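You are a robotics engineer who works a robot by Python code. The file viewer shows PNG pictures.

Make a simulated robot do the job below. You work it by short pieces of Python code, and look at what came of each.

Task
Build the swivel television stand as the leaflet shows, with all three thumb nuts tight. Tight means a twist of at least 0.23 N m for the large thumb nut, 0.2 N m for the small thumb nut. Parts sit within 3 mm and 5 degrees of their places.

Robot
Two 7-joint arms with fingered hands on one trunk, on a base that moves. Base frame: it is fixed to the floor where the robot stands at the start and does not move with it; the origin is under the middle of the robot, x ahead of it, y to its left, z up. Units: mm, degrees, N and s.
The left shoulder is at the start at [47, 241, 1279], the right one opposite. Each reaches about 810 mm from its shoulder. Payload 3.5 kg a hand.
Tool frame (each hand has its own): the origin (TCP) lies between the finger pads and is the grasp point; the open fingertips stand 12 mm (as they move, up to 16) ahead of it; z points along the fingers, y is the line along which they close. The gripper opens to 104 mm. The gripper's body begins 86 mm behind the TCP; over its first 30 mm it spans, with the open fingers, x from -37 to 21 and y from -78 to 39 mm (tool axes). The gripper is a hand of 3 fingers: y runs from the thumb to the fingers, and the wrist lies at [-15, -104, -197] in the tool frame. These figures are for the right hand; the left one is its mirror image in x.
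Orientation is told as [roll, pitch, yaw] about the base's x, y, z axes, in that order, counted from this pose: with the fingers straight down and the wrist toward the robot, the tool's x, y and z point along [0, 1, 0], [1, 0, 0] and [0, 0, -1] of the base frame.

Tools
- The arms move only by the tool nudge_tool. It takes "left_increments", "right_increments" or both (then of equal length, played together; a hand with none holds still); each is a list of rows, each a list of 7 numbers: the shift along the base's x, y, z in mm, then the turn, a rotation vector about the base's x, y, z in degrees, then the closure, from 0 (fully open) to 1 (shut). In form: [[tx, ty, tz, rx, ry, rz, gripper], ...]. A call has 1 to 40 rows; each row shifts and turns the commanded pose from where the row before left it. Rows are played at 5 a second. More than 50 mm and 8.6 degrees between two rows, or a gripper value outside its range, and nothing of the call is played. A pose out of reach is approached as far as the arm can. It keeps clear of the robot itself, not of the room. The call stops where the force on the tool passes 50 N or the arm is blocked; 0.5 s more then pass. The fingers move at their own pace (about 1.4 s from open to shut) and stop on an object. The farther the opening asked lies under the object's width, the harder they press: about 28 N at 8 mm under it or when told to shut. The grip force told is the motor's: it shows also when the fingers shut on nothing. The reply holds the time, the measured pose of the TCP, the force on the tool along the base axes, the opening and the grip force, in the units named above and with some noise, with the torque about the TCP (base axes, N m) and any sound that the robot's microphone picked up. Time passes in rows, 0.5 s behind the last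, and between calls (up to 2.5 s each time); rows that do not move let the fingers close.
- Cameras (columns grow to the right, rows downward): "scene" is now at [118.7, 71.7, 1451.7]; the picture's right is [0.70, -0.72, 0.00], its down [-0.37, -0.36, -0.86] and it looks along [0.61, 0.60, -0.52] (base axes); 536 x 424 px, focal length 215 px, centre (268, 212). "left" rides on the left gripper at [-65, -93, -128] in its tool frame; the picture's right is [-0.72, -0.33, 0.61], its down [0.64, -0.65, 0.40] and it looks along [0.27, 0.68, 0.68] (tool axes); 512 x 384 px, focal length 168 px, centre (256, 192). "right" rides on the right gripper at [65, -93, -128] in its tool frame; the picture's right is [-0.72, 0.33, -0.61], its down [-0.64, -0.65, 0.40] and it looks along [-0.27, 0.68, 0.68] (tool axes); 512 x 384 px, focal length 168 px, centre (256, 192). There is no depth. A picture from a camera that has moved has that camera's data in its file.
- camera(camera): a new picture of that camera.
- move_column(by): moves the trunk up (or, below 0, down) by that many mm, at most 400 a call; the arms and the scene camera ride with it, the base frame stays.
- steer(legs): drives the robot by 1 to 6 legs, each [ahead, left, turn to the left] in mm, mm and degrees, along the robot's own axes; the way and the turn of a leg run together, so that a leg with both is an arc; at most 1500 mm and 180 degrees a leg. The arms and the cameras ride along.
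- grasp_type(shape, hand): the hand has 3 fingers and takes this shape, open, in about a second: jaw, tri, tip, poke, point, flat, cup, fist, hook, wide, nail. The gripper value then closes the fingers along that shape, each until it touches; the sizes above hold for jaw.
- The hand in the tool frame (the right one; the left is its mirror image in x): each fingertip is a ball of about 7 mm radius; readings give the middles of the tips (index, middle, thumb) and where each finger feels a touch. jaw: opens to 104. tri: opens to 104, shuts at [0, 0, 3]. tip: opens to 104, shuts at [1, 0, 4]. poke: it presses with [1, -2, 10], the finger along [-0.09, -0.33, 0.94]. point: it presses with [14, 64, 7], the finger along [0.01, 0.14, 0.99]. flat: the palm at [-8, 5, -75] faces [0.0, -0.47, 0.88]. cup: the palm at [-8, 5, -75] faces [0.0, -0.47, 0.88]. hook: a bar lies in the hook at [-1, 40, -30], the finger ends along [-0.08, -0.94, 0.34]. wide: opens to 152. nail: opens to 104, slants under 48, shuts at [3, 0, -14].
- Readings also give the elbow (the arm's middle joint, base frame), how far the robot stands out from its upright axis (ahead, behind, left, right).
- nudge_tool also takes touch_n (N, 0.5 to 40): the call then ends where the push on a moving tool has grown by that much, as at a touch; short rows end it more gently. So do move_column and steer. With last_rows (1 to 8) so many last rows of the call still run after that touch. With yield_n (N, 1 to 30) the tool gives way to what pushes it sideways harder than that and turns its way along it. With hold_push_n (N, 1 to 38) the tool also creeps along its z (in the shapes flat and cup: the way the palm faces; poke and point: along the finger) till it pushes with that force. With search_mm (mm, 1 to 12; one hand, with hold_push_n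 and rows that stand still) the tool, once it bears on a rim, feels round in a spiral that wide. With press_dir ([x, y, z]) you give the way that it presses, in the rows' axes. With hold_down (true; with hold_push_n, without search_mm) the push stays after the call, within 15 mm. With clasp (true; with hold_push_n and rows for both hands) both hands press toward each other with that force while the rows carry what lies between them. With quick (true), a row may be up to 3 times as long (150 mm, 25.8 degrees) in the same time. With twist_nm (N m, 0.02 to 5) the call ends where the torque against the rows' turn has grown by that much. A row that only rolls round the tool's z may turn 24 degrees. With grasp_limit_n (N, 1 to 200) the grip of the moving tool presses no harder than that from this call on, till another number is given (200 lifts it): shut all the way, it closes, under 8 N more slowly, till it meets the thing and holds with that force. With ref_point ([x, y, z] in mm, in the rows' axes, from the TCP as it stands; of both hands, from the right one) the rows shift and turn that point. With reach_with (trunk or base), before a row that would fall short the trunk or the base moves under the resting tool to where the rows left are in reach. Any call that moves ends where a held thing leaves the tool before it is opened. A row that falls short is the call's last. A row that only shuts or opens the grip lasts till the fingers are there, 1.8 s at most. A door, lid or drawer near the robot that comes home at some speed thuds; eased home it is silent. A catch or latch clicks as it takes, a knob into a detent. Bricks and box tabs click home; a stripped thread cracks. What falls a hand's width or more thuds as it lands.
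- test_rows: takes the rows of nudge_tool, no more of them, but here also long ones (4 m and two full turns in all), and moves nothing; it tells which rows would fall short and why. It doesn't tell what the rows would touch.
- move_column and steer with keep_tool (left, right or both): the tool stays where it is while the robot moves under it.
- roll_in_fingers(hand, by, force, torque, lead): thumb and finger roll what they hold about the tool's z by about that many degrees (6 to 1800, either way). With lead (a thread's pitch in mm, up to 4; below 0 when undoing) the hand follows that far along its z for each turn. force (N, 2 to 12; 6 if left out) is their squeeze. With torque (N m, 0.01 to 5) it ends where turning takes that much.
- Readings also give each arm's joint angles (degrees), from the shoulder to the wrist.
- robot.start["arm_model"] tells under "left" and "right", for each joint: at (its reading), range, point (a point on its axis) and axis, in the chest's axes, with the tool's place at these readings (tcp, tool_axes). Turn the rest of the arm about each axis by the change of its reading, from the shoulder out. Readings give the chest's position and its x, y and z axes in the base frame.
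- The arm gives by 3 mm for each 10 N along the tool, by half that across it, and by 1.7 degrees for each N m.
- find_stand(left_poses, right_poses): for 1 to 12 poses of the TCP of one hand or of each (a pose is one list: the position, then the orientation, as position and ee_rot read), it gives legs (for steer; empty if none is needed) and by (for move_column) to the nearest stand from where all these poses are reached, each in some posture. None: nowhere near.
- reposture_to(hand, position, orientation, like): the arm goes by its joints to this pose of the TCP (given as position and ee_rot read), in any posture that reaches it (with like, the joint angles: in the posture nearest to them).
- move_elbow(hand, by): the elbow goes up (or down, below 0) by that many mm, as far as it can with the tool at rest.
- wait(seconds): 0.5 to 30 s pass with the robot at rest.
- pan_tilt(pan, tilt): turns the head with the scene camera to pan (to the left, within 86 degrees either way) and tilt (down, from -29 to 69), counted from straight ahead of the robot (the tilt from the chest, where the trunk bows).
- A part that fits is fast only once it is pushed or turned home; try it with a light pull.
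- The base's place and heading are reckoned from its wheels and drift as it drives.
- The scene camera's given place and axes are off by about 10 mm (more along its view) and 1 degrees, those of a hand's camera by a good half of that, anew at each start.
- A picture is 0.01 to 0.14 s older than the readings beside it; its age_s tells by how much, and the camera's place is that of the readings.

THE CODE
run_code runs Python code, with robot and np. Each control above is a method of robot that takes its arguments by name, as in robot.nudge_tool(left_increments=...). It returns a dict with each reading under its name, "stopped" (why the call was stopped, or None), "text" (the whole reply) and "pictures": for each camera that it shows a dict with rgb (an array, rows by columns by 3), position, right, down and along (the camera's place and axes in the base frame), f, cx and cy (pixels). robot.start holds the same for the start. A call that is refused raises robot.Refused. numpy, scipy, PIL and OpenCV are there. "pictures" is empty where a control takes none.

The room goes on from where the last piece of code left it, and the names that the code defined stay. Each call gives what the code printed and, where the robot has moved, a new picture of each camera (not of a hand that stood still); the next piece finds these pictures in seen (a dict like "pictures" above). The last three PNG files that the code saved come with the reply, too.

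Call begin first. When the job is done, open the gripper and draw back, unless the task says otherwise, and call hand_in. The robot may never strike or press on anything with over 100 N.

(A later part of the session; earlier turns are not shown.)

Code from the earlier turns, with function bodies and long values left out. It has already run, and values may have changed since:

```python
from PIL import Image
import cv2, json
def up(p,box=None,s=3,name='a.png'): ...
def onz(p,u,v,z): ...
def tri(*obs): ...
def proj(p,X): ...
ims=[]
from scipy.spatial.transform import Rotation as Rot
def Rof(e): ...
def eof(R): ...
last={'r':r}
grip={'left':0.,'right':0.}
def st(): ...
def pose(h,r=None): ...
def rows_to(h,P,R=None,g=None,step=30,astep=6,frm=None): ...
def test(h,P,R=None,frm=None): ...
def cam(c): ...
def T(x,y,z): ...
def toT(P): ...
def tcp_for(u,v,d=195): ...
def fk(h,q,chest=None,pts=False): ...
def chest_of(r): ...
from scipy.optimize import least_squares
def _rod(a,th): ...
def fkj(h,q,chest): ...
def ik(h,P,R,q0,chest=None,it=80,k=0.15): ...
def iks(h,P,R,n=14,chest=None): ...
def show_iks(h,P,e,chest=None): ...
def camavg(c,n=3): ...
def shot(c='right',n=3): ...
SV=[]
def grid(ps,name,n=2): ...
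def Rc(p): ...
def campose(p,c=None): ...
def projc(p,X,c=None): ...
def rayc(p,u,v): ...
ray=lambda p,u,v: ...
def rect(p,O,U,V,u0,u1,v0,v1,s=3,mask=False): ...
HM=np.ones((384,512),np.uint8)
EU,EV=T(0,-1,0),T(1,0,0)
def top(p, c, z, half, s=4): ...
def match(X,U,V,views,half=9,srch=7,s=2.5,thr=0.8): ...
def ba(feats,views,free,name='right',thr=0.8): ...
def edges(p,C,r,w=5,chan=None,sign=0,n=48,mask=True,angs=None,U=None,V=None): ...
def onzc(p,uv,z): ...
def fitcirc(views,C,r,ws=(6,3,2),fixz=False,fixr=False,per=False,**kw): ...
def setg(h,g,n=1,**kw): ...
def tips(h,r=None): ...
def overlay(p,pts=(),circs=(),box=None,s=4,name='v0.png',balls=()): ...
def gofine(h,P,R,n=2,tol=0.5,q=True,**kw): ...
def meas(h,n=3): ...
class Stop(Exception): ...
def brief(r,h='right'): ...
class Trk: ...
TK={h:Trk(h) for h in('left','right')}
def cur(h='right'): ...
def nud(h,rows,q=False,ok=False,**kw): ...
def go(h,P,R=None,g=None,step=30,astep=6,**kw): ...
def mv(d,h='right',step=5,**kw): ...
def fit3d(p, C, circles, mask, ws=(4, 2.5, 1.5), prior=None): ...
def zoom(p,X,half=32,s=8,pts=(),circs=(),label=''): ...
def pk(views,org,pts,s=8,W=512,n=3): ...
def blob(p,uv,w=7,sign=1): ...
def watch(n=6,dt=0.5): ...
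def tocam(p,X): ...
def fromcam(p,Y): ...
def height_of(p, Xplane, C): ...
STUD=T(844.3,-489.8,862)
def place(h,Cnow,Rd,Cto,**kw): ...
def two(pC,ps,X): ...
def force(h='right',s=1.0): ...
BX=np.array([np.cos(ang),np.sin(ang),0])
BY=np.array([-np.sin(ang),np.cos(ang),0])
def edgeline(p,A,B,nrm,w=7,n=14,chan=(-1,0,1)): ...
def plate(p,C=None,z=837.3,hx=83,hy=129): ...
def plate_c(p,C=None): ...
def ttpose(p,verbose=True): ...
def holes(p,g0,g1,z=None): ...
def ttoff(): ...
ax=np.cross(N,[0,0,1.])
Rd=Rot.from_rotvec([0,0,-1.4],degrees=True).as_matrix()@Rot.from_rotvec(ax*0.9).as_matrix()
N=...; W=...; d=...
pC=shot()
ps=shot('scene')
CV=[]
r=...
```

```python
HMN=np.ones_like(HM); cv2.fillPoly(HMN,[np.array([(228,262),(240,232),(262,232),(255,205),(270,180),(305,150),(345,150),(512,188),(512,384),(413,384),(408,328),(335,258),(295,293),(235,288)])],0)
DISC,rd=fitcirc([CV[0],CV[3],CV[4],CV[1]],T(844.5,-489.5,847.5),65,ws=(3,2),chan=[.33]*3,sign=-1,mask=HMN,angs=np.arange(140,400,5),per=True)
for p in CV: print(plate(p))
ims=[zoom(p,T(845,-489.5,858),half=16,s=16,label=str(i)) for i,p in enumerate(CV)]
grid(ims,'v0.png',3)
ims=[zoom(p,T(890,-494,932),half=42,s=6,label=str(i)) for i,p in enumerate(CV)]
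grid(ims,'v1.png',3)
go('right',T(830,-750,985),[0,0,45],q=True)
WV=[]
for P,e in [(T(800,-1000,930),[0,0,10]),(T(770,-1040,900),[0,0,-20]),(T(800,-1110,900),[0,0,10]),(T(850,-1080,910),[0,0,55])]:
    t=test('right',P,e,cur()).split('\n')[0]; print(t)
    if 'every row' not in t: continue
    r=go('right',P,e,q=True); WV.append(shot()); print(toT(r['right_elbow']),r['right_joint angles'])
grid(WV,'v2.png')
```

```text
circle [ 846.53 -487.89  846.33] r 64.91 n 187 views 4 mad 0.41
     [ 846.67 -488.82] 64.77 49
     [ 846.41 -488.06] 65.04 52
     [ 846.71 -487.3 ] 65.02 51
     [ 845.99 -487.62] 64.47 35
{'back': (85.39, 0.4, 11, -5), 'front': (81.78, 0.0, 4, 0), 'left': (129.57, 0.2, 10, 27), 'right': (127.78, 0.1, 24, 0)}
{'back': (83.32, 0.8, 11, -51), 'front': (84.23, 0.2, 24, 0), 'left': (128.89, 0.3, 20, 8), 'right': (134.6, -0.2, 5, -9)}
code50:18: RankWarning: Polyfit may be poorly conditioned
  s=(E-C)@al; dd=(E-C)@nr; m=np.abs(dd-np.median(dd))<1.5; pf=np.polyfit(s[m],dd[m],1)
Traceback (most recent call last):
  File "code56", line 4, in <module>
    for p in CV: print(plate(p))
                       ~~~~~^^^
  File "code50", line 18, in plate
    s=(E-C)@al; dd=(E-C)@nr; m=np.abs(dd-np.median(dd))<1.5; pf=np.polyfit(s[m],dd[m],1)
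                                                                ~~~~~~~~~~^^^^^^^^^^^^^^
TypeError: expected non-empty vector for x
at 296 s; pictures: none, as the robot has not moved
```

```python
_plate=plate
def plate(p,C=None,z=837.3,hx=83,hy=129):
    C=np.r_[(STUD if C is None else C)[:2],z]; o={}
    for k,(nr,d,al,l) in dict(back=(BX,hx,BY,90),front=(-BX,hx,BY,90),left=(BY,hy,BX,45),right=(-BY,hy,BX,45)).items():
        E=edgeline(p,C+nr*d-al*l,C+nr*d+al*l,nr,n=24)
        if len(E)>=4:
            dd=(E-C)@nr; m=np.abs(dd-np.median(dd))<1.5
            if m.sum()>=6: o[k]=(round(float(np.median(dd)),2),int(m.sum()))
    return o
ims=[zoom(p,T(845,-489.5,858),half=16,s=16,label=str(i)) for i,p in enumerate(CV)]
grid(ims,'v0.png',3)
ims=[zoom(p,T(890,-494,932),half=42,s=6,label=str(i)) for i,p in enumerate(CV)]
grid(ims,'v1.png',3)
go('right',T(830,-750,985),[0,0,45],q=True)
WV=[]
for P,e in [(T(800,-1000,930),[0,0,10]),(T(770,-1040,900),[0,0,-20]),(T(800,-1110,900),[0,0,10]),(T(850,-1080,910),[0,0,55])]:
    t=test('right',P,e,cur()).split('\n')[0]; print(t)
    if 'every row' not in t: continue
    r=go('right',P,e,q=True); WV.append(shot()); print(toT(r['right_elbow']),r['right_joint angles'])
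grid(WV,'v2.png')
```

```text
every row is in reach
[ 446.73 -972.76 1148.8 ] [97.3, 83.8, -92.6, 112.9, 53.2, -70.9, 71.1]
every row is in reach
[ 463.42 -972.47 1145.4 ] [93.1, 80.3, -94.4, 107.9, 48.4, -83.9, 98.3]
every row is in reach
[ 456.19 -968.34 1150.8 ] [91.8, 81.8, -92.5, 88.7, 59.1, -54.3, 53.6]
every row is in reach
[ 492.64 -973.27 1145.8 ] [95.5, 75.4, -94.1, 72.4, 102.8, -46.0, -18.7]
at 306 s; pictures: scene, right, v0.png, v1.png, v2.png
```

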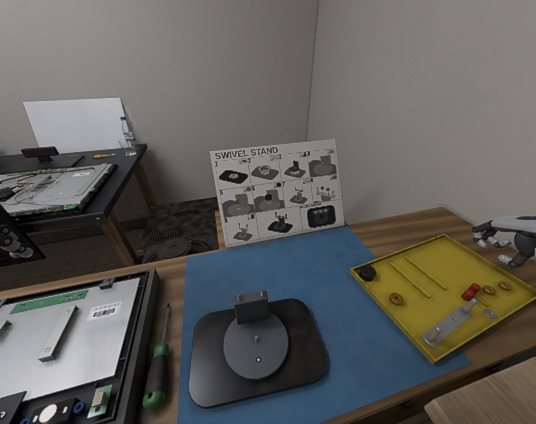

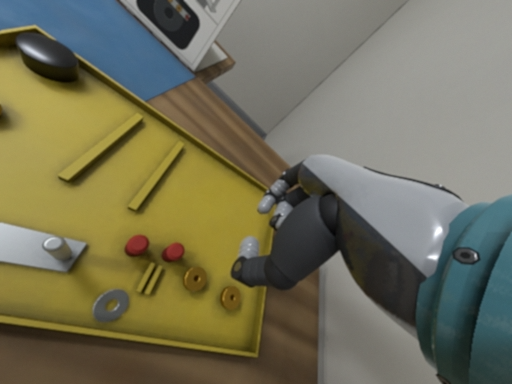

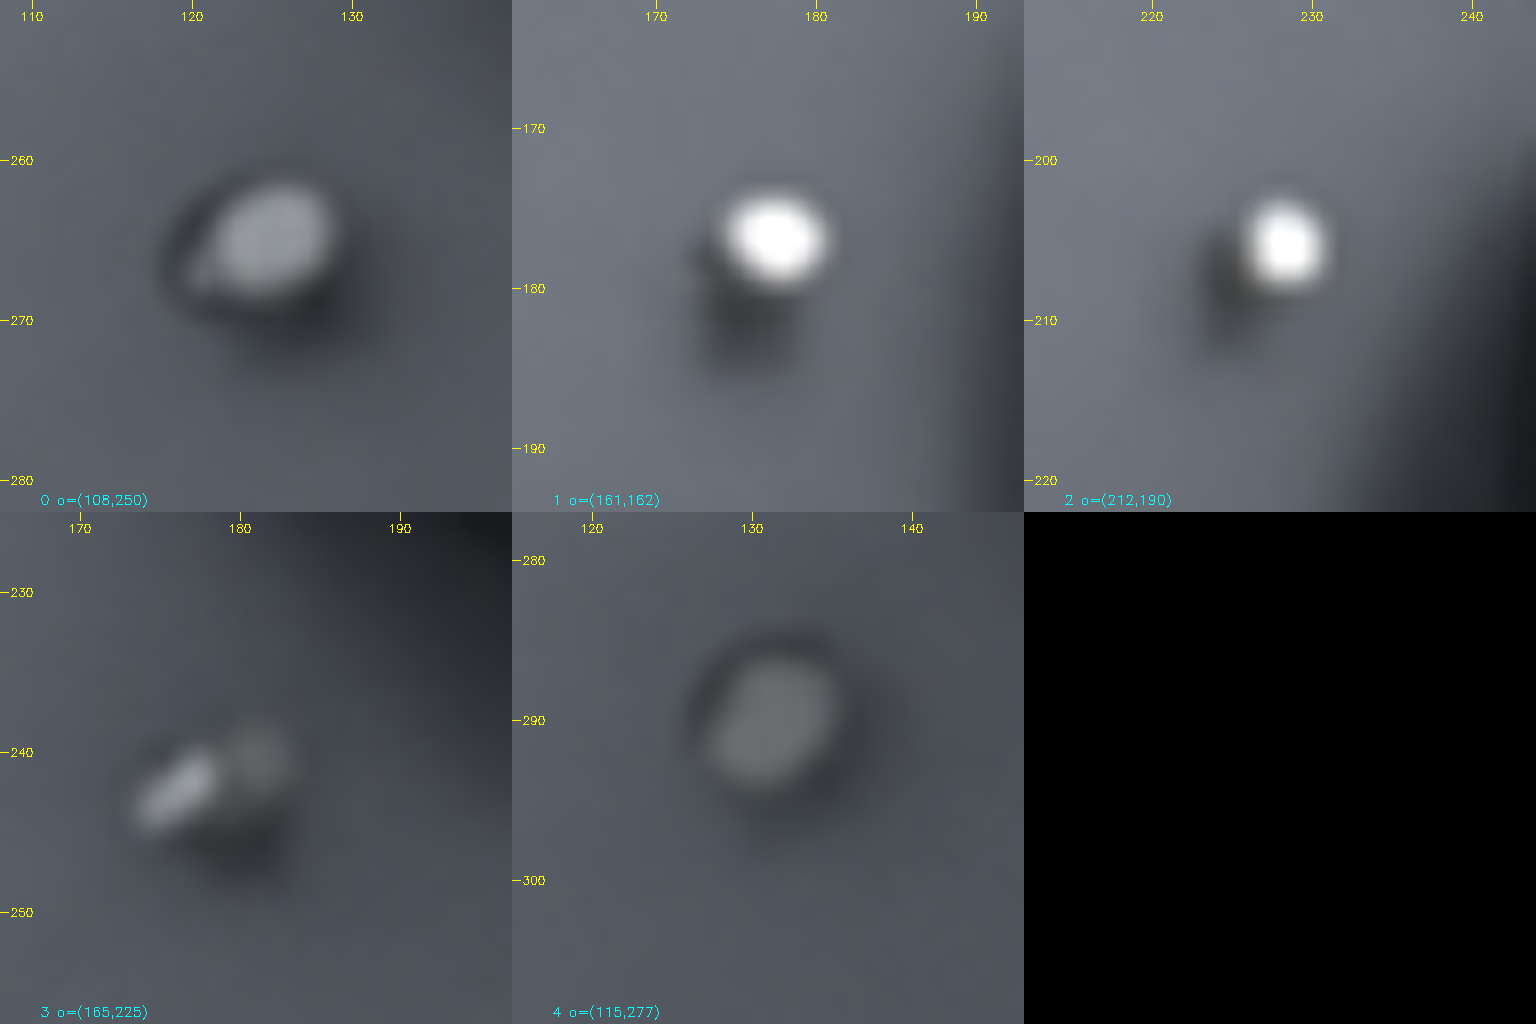

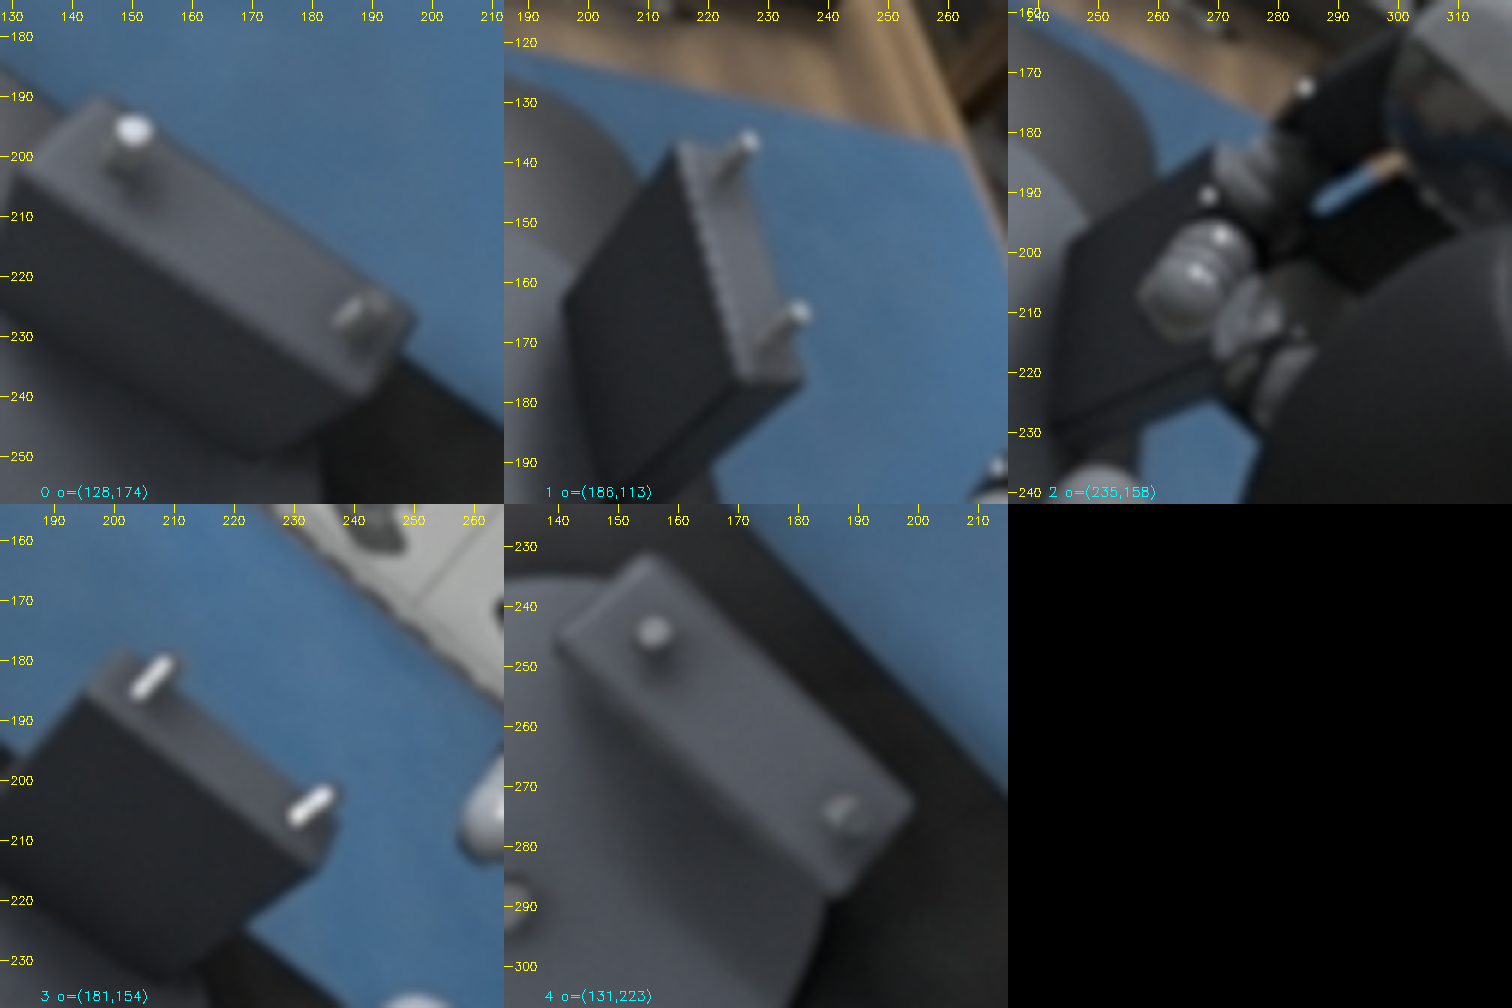

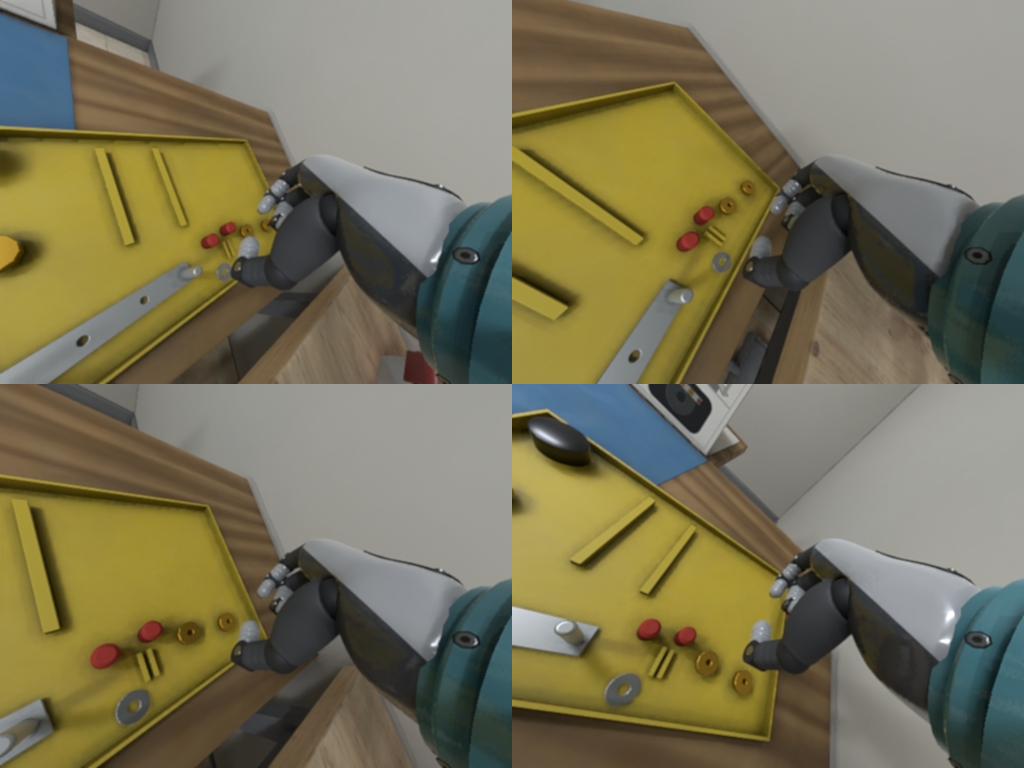

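```python
org=[(108,250),(161,162),(212,190),(165,225),(115,277)]
STUD=pk(CV,org,[(273,240),(777,236),(1286,243),(256,763),(772,722)],s=16)
org=[(128,174),(186,113),(235,158),(181,154),(131,223)]
SL=pk(CV,org,[(134,130),(749,141),(166,660),(654,632)],s=6,W=504)
SR=pk(CV,org,[(372,303),(801,312),(329,793),(850,812)],s=6,W=504)
nFR=pk(CV,org,[(364,396),(741,382),(321,872),(836,895)],s=6,W=504)
nBR=pk(CV,org,[(417,320),(805,379),(340,826),(914,803)],s=6,W=504)
nFL=pk(CV,org,[(15,178),(677,143),(88,690),(555,632)],s=6,W=504)
WASH,rw=fitcirc([WV[1],WV[2],WV[3],SV[6],SV[3],SV[9]],T(766,-1021,826),11.5,ws=(3,2,1.5),chan=[-.5,-.5,1],sign=-1,mask=HMN,per=True)
_,rwi=fitcirc([WV[1],WV[2],WV[3],SV[6],SV[3]],WASH,4.5,ws=(2,1.5),chan=[-.5,-.5,1],sign=1,mask=HMN)
im=rect(WV[3],T(0,0,826),EU,EV,930,1160,720,850,6); Image.fromarray(im).save('v0.png')
print('post top',toT(tri((WV[1],171,296),(WV[3],54,243),(WV[0],197,272))[0]), 'rim',toT(onzc(WV[3],[(80,332),(200,349)],839)))
```

```text
[ 846.28 -488.44  858.22] [1.2, 1.0, 0.5, 0.9, 1.3]
[ 894.09 -467.4   937.43] [1.5, 1.0, 1.3, 0.2]
[ 891.   -513.11  936.82] [1.4, 1.0, 1.1, 1.4]
[ 880.79 -523.17  923.57] [1.0, 0.9, 0.8, 0.9]
[ 898.03 -524.14  923.88] [1.1, 1.6, 1.6, 1.5]
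[ 885.66 -457.81  922.84] [1.5, 0.5, 0.4, 1.4]
circle [  761.26 -1020.28   826.03] r 12.04 n 288 views 6 mad 0.21
     [  761.31 -1020.15] 12.01 48
     [  761.16 -1019.67] 12.04 48
     [  761.22 -1020.49] 12.15 48
     [  761.51 -1020.66] 12.01 48
     [  760.87 -1020.13] 12.04 48
     [  761.53 -1020.55] 12.03 48
circle [  760.7  -1020.25   825.33] r 3.78 n 240 views 5 mad 0.27
post top [ 780.59 -965.01  871.14] rim [[  741.71 -1012.89   839.  ]
 [  752.6  -1110.23   839.  ]]
at 306 s; pictures: v0.png
```

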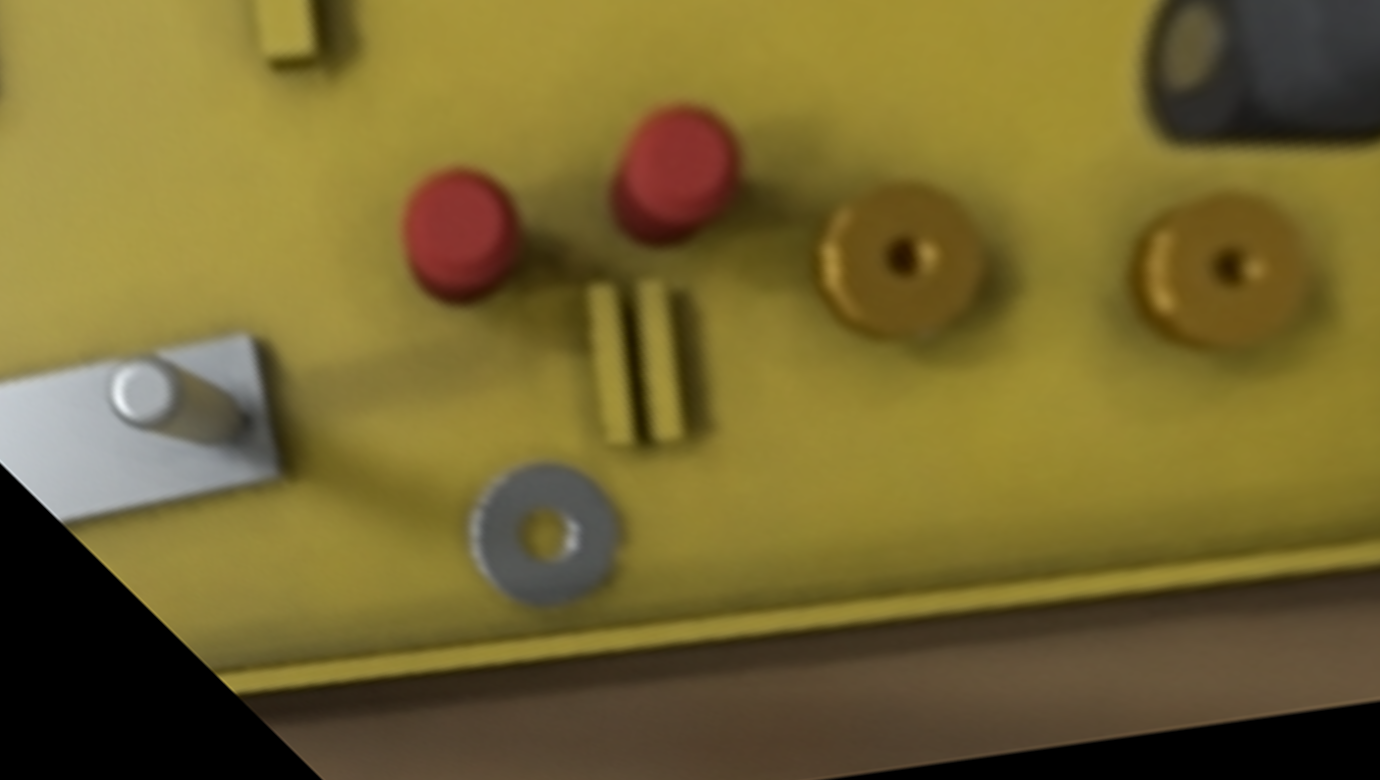

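```python
Rg=Rof([0,0,-23.6])
setg('right',0.67)
Pg=WASH-Rg@np.array([2.0,-0.6,0]); Pg[2]=824.5-7
go('right',Pg+[0,0,80],Rg,q=True)
go('right',Pg+[0,0,35],Rg,step=10,touch_n=3,q=True)
go('right',Pg+[0,0,8],Rg,step=5,touch_n=2.5)
p=shot(); w2,_=fitcirc([p],WASH,12,ws=(3,2),fixz=True,chan=[-.5,-.5,1],sign=-1,mask=HMN)
print(toT(tips('right')))
overlay(p,[WASH],[(WASH,12)],(200,170,330,300),7,balls=tips('right')[[0,2]]);
```

```text
g 0.67 w 34.1 gf 0.1 [[1.9, 23.8, -14.6], [-9.0, -4.2, -46.8], [1.3, -25.1, -14.8]] F [0.0, 0.3, 0.5]
t 313.3 stop: None | T [  759.5 -1022.1   824.5] rot [-0.1, -0.1, -23.7] F [-0.4, -0.7, -0.6] Tq [-0.01, 0.02, 0.01] w 34.3 gf 0.2
circle [  760.05 -1019.37   826.03] r 12.54 n 27 views 1 mad 0.10
[[  764.52 -1046.46   838.24]
 [  750.16 -1018.81   871.31]
 [  758.06  -996.97   839.25]]
at 313 s; pictures: scene, right, v0.png
```

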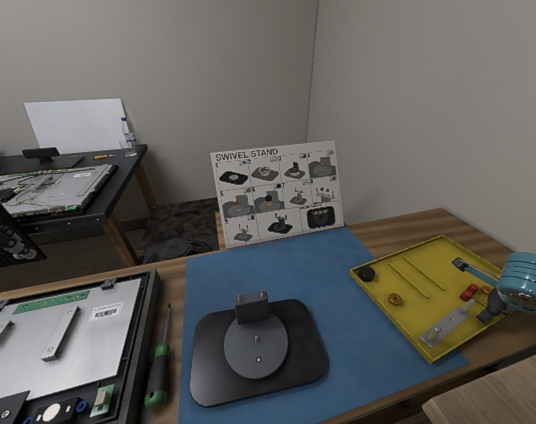

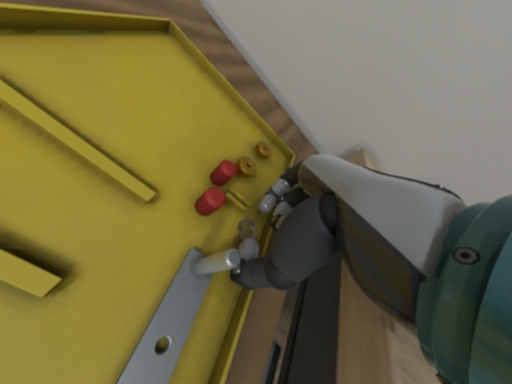

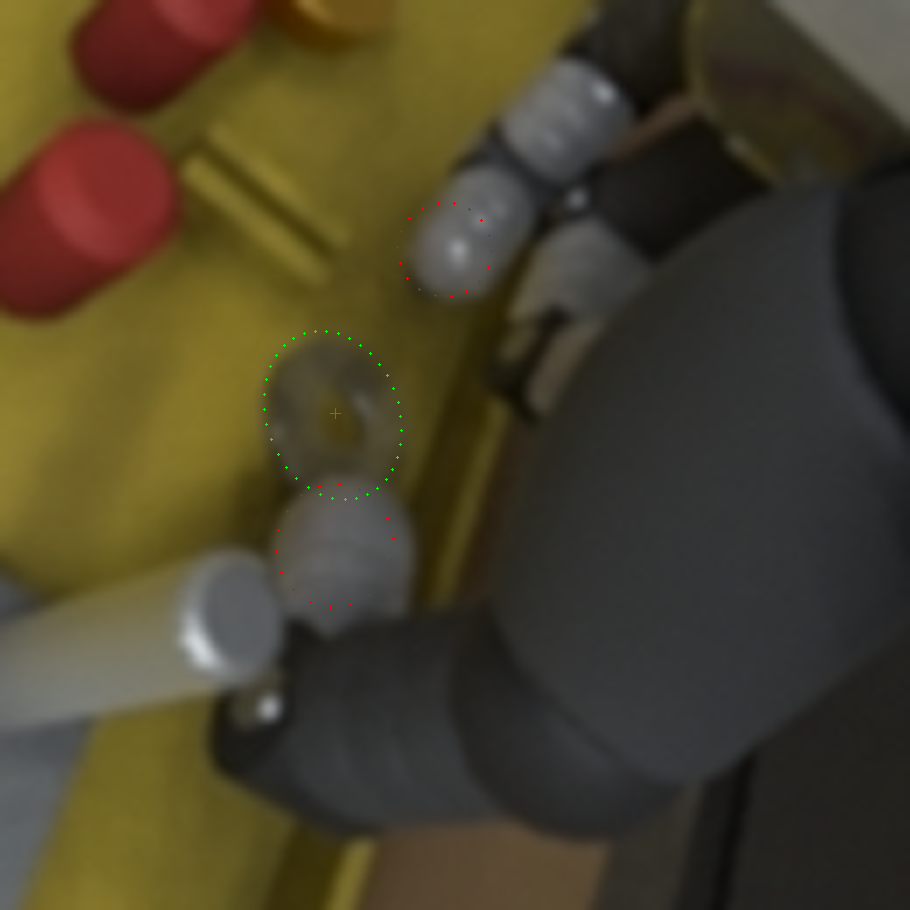

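```python
mv(T(-0.3,1.2,-3),q=True)
r=nud('right',[[0,0,0,0,0,0,0.67]]*8,hold_push_n=3,ok=True)
print(toT(tips('right')))
r=nud('right',[[0,0,0,0,0,0,1.0]]*8,hold_push_n=3,grasp_limit_n=5,ok=True)
print(r['right_fingertips'])
p0=shot()
r=nud('right',[[0,0,8,0,0,0,1.0]]*2,ok=True)
p=shot()
grid([overlay(x,[],[],(200,170,330,300),6,None) for x in(p0,p)],'v0.png')
```

```text
t 315.6 stop: None | T [  758.3 -1020.9   816.6] rot [0.0, -0.3, -23.7] F [0.5, -0.5, 3.0] Tq [-0.03, -0.02, 0.01] w 34.2 gf 0.0
   extra {'right_mean force': [0.01, -0.21, 1.33], 'right_touch': [[4.9, 20.8, -7.3], None, [1.1, -25.2, -6.9]]}
[[  763.1  -1044.69   830.73]
 [  748.83 -1017.52   863.38]
 [  756.79  -995.78   831.27]]
t 317.6 stop: None | T [  759.  -1020.    816.6] rot [-0.1, -0.3, -23.7] F [-0.4, -0.8, 3.9] Tq [0.03, -0.05, -0.03] w 16.9 gf 5.1
   extra {'right_mean force': [-0.12, -0.25, 3.27], 'right_touch': [[2.9, 11.4, -7.9], None, [4.3, -12.5, -6.3]]}
[[2.8, 15.5, -13.5], [-8.7, -3.6, -55.3], [3.0, -17.6, -14.0]]
t 318.5 stop: None | T [  758.8 -1020.3   831.9] rot [-0.1, -0.2, -23.7] F [0.3, 0.4, 0.9] Tq [-0.01, 0.02, -0.01] w 16.0 gf 5.2
   extra {'right_touch': [[2.1, 10.6, -6.7], None, [3.5, -12.1, -6.4]]}
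at 318 s; pictures: scene, right, v0.png
```

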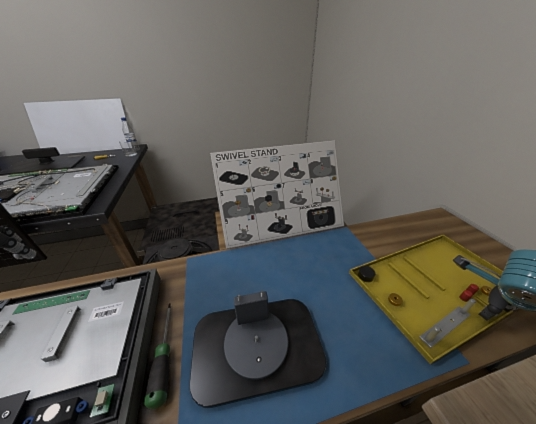

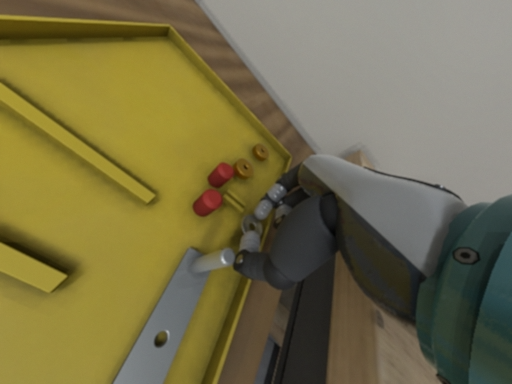

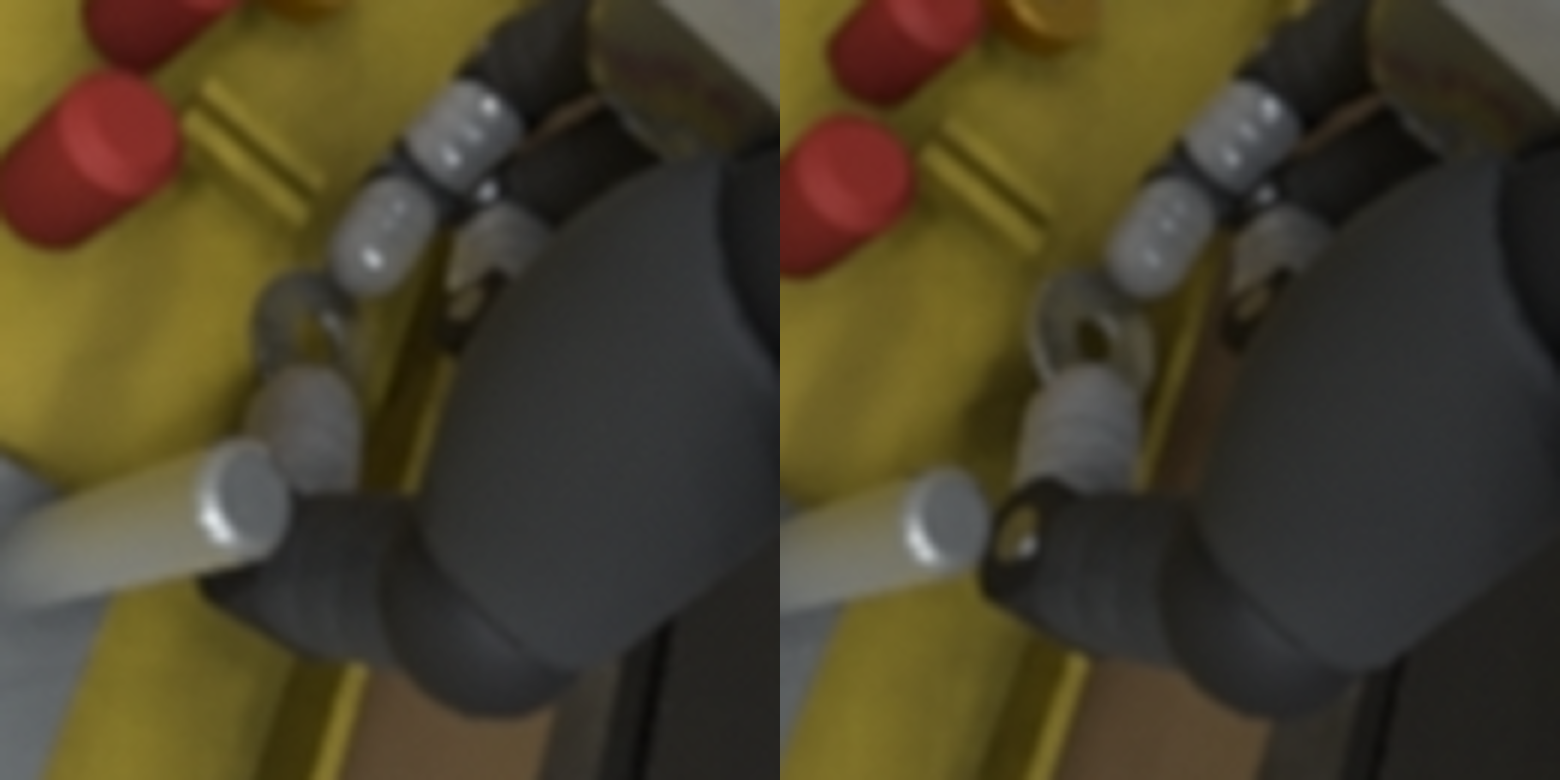

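```python
mv([0,0,62],step=8,q=True)
print(last['r'].get('right_touch'))
go('right',T(830,-880,900),[0,0,40],step=15,astep=4,q=True)
go('right',T(835,-680,900),[0,0,110],step=15,astep=4,q=True)
print(test('right',T(843,-488,860),[0,0,145],cur()))
r=go('right',T(835,-620,895),[0,0,145],step=15,astep=4)
print(r['right_joint angles'],toT(r['right_elbow']))
p=shot(); overlay(p,[STUD],[],(170,130,330,290),6);
```

```text
[[2.1, 11.2, -7.1], None, [3.7, -13.3, -7.2]]
every row is in reach
right fingertips at the last pose, as now bent (base frame): [[831.0, 492.0, 873.0], [852.0, 491.0, 917.0], [858.0, 474.0, 874.0]]
t 330.2 stop: None | T [ 834.9 -619.1  896. ] rot [0.2, 0.3, 145.1] F [0.0, -0.8, -0.7] Tq [0.01, 0.02, 0.04] w 16.1 gf 5.2
   extra {'right_touch': [[2.3, 10.2, -6.1], None, [3.9, -13.3, -7.1]]}
[90.7, 44.5, -91.5, 108.2, 107.1, -56.5, -45.1] [ 637.23 -914.51 1124.3 ]
at 330 s; pictures: scene, right, v0.png
```

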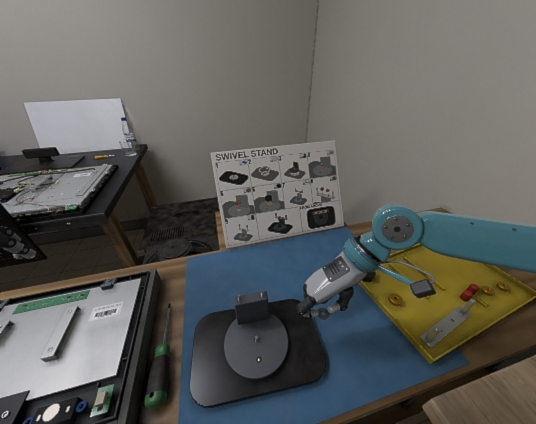

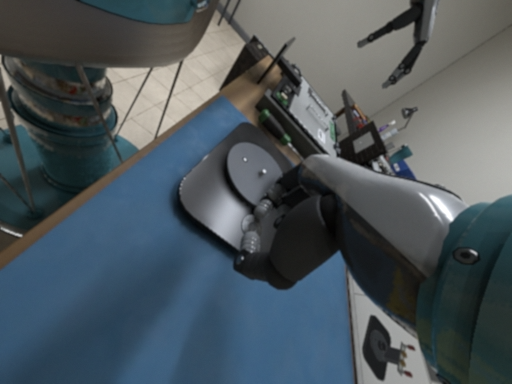

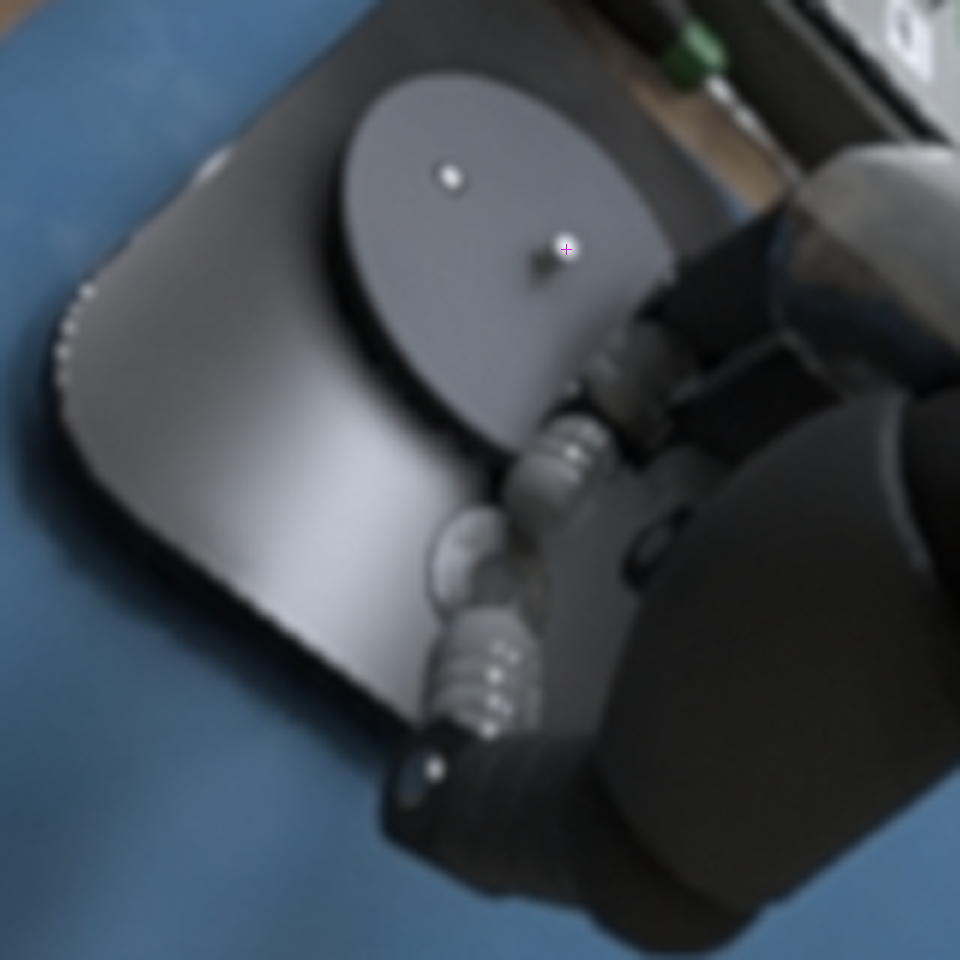

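```python
Yw=tocam(p0,onzc(p0,(252.0,226.3),826)[0])
P,R=cur(); Ww=fromcam(p,Yw); print('washer in tool',R.T@(Ww-P))
WT=np.array([3,-1,-7.8])
Rg=Rof([0,0,145])
def tgt(X,off,R): return X-R@np.array(off,float)
go('right',tgt(STUD+[0,0,20]-BX*22,WT,Rg),Rg,step=12,q=True,touch_n=3)
go('right',tgt(STUD+[0,0,5]-BX*20,WT,Rg),Rg,step=4,touch_n=3)
def both(X,half=28,hs=18,name='v0.png',pts=()):
    a=shot(); b=shot('scene',5)
    grid([zoom(a,X,half,720/(2*half),pts=pts),zoom(b,X,hs,720/(2*hs))],name); return a,b
def zoom(p,X,half=32,s=8,pts=(),circs=(),label=''):
    uv=projc(p,X) if len(X)==3 else X; u0=int(np.clip(round(uv[0])-half,0,p['rgb'].shape[1]-2*half)); v0=int(np.clip(round(uv[1])-half,0,p['rgb'].shape[0]-2*half))
    q=dict(p); 
    crop=p['rgb'][v0:v0+2*half,u0:u0+2*half].astype(float); hi=np.percentile(crop,98.5); q['rgb']=np.clip(255*(p['rgb']/max(hi,60))**0.8,0,255).astype(np.uint8)
    im=overlay(q,pts,circs,(u0,v0,u0+2*half,v0+2*half),s,None)
    for u in range((u0//10+1)*10,u0+2*half,10):
        x=int((u-u0)*s); cv2.line(im,(x,0),(x,8),(255,255,0),1); cv2.putText(im,str(u),(x-12,20),0,0.38,(255,255,0),1)
    for v in range((v0//10+1)*10,v0+2*half,10):
        y=int((v-v0)*s); cv2.line(im,(0,y),(8,y),(255,255,0),1); cv2.putText(im,str(v),(10,y+4),0,0.38,(255,255,0),1)
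    cv2.putText(im,f'{label} o=({u0},{v0}) s={s:.1f}',(40,im.shape[0]-8),0,0.45,(0,255,255),1)
    return im
robot.pan_tilt(pan=0,tilt=35)
a1,b1=both(STUD-BX*12,half=30,hs=24,pts=[STUD])
```

```text
washer in tool [ 2.98 -2.64 -8.32]
t 337.5 stop: None | T [ 831.3 -486.4  854.9] rot [-0.2, 0.4, 145.0] F [0.0, 0.3, 0.5] Tq [0.07, 0.0, 0.0] w 16.9 gf 3.3
   extra {'right_touch': [[2.5, 10.6, -6.0], None, [4.4, -12.7, -8.8]]}
at 338 s; pictures: scene, right, v0.png
```

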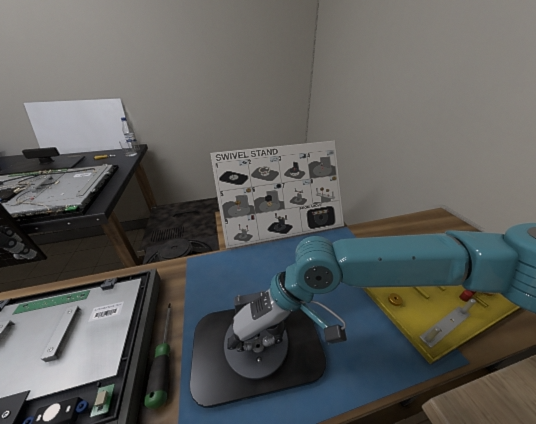

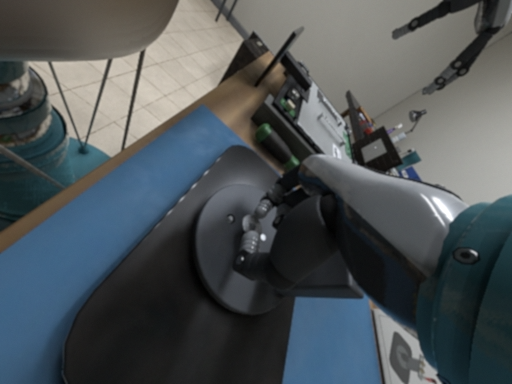

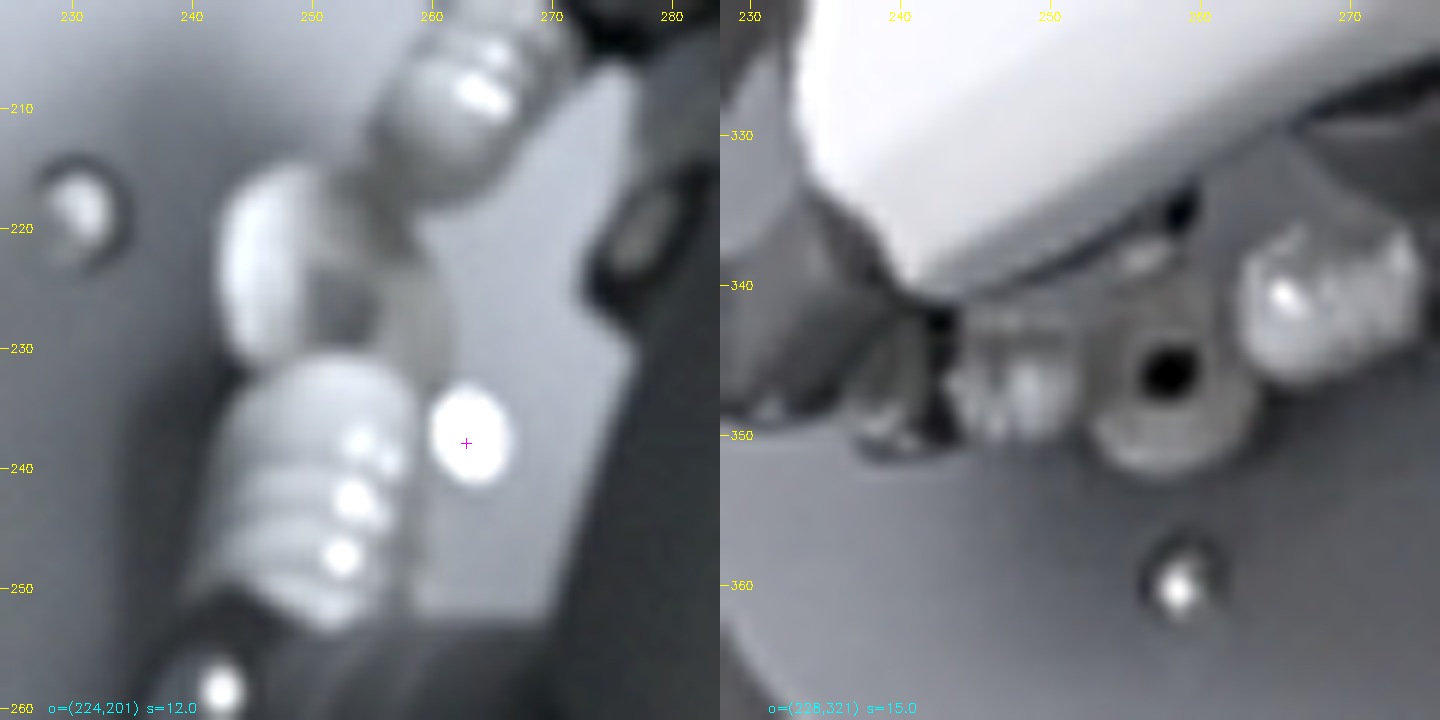

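```python
def reloff(a,b,ha,sa,hb,sb,X):
    # anchor both views on the known point X (seen at sa, sb), triangulate the held point (ha,hb)
    da=projc(a,X)-sa; db=projc(b,X)-sb
    Y,e=tri((a,*(np.array(ha)+da)),(b,*(np.array(hb)+db))); print('held-target (T)',toT(Y-X),e,'anchor shifts',da,db); return Y-X
d=reloff(a1,b1,(252.3,226.3),(263.2,237.2),(258.0,345.8),(256.1,337.9),STUD)
print('expected',toT(cur()[0]+cur()[1]@WT-STUD))
da=projc(a1,STUD)-(263.2,237.2)
for z in (3,5,7): print(toT(onzc(a1,np.array((252.3,226.3))+da,STUD[2]+z)[0]-STUD))
```

```text
held-target (T) [-18.57  -0.25   5.51] [0.5, 0.5] anchor shifts [-0.36  0.79] [-4.56  0.86]
expected [-19.47   1.67   4.87]
[-17.73   1.35   3.  ]
[-18.86   0.05   5.  ]
[-20.    -1.25   7.  ]
at 338 s; pictures: none, as the robot has not moved
```

```python
mv(T(18.8,0.1,-1.0),step=4,touch_n=3)
a2,b2=both(STUD-BX*8,half=30,hs=24,pts=[STUD])
```

```text
t 339.8 stop: None | T [ 849.  -487.3  854.2] rot [-0.1, 0.4, 145.0] F [0.5, -0.1, 0.3] Tq [0.01, -0.02, -0.01] w 16.9 gf 2.6
   extra {'right_touch': [[1.9, 10.3, -5.7], None, [4.4, -12.7, -8.1]]}
at 340 s; pictures: scene, right, v0.png
```

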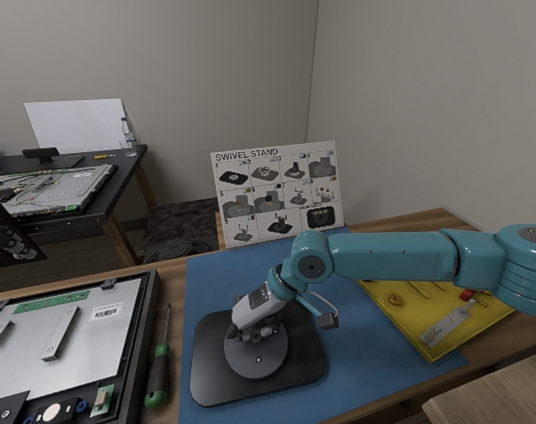

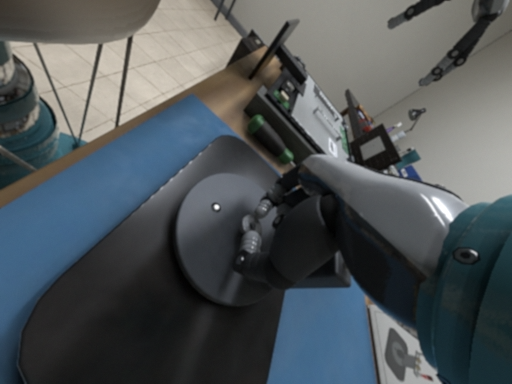

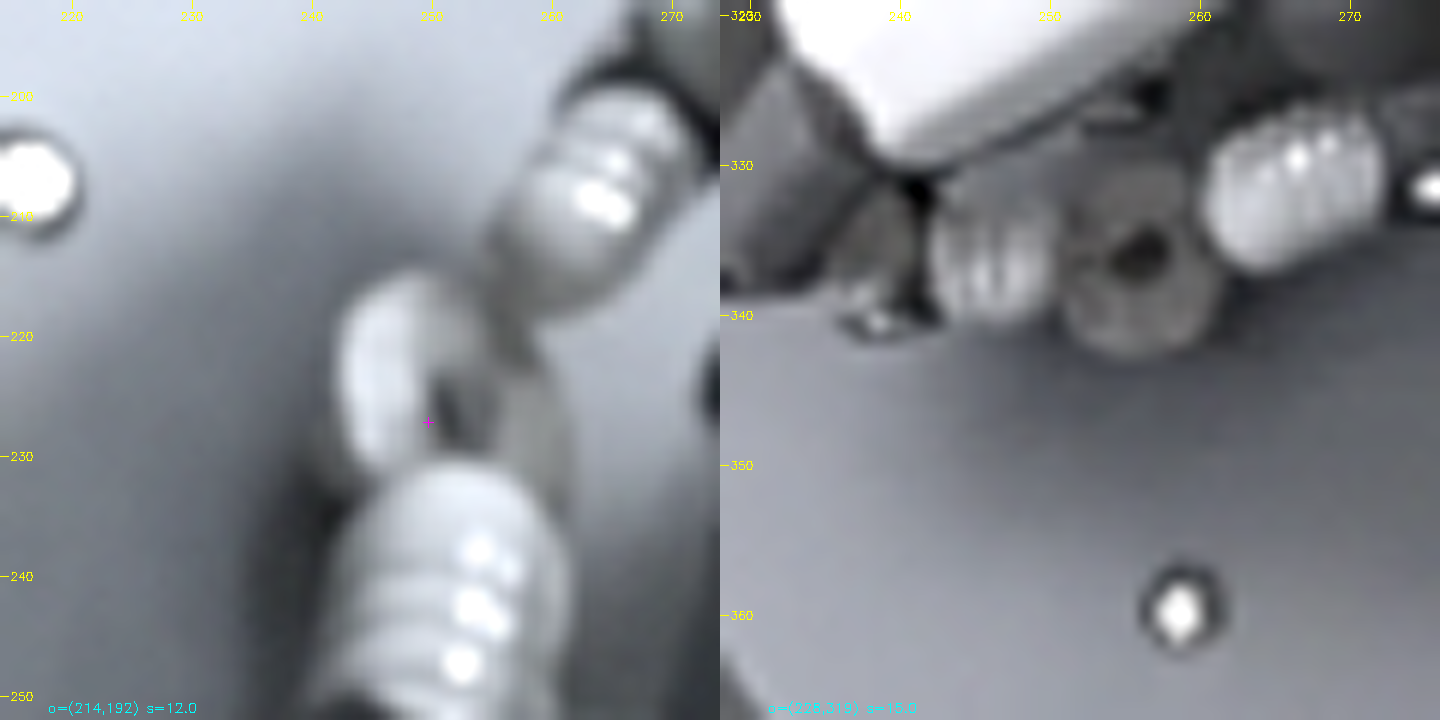

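```python
def pinpx(p,g,w=6):
    # centre of the dark gap round the pin
    C=onzc(p,g,846.5)[0]
    for ww in (2.5,2):
        e=np.array(edges(p,C,4.8,ww,[.33]*3,1,24,False)); Q=onzc(p,e,846.5)[:,:2]
        s=least_squares(lambda y:np.linalg.norm(Q-y[:2],axis=1)-y[2],np.r_[C[:2],4.8],loss='soft_l1',f_scale=0.3).x; C=np.r_[s[:2],846.5]
    return projc(p,C)
PIN=onzc(a1,pinpx(a1,(230.5,218.7))+projc(a1,STUD)-(263.2,237.2),846.5)[0]; PINs=onzc(b1,pinpx(b1,(258.7,360))+projc(b1,STUD)-(256.1,337.9),846.5)[0]
print(toT(PIN),toT(PINs))
def studpx(a,b):
    ga=pinpx(a,projc(a,PIN)); gb=pinpx(b,projc(b,PINs)-(projc(b1,STUD)-(256.1,337.9)))
    return projc(a,STUD)+ga-projc(a,PIN), projc(b,STUD)+gb-projc(b,PINs)
sa,sb=studpx(a2,b2); print(sa,sb)
d=reloff(a2,b2,(252.1,226.3),sa,(255.9,336.1),sb,STUD)
```

```text
[ 810.64 -484.46  846.5 ] [ 810.14 -485.99  846.5 ]
[250.16 226.54] [256.06 337.65]
held-target (T) [ 1.23 -0.08  2.55] [0.6, 0.6] anchor shifts [-0.43  0.64] [-4.5  1.1]
at 340 s; pictures: none, as the robot has not moved
```

```python
mv(T(-1.0,0.3,0),q=True); force()
ims=[]
for i in range(3):
    mv([0,0,-1.5],q=True); F=force(); print(last['r'].get('right_touch'))
    a=shot(); b=shot('scene',4); ims+=[zoom(a,(252,226),20,12),zoom(b,(256,338),15,16)]
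    if F[2]>0.7: break
grid(ims[0::2]+ims[1::2],'v0.png',len(ims)//2)
```

```text
F(T) [ 0.2  -0.12 -0.01] Tq(T) [ 0.   -0.02  0.  ] pos [ 848.9 -487.3  854.4] w 16.9
  F(T) [-0.05  0.14 -0.14] Tq(T) [0.01 0.05 0.  ] pos [ 847.5 -485.9  852.8] w 16.9
[[1.8, 11.5, -5.4], None, [4.0, -13.1, -7.9]]
  F(T) [-0.02  0.03 -0.1 ] Tq(T) [ 0.01 -0.02  0.01] pos [ 849.6 -487.2  851.7] w 16.9
[[2.1, 11.1, -6.1], None, [4.2, -13.5, -7.6]]
  F(T) [-0.23 -0.05 -0.05] Tq(T) [ 0.    0.01 -0.01] pos [ 849.8 -486.9  851.4] w 16.9
[[1.3, 11.0, -6.3], None, [4.4, -13.3, -7.5]]
at 346 s; pictures: scene, right, v0.png
```

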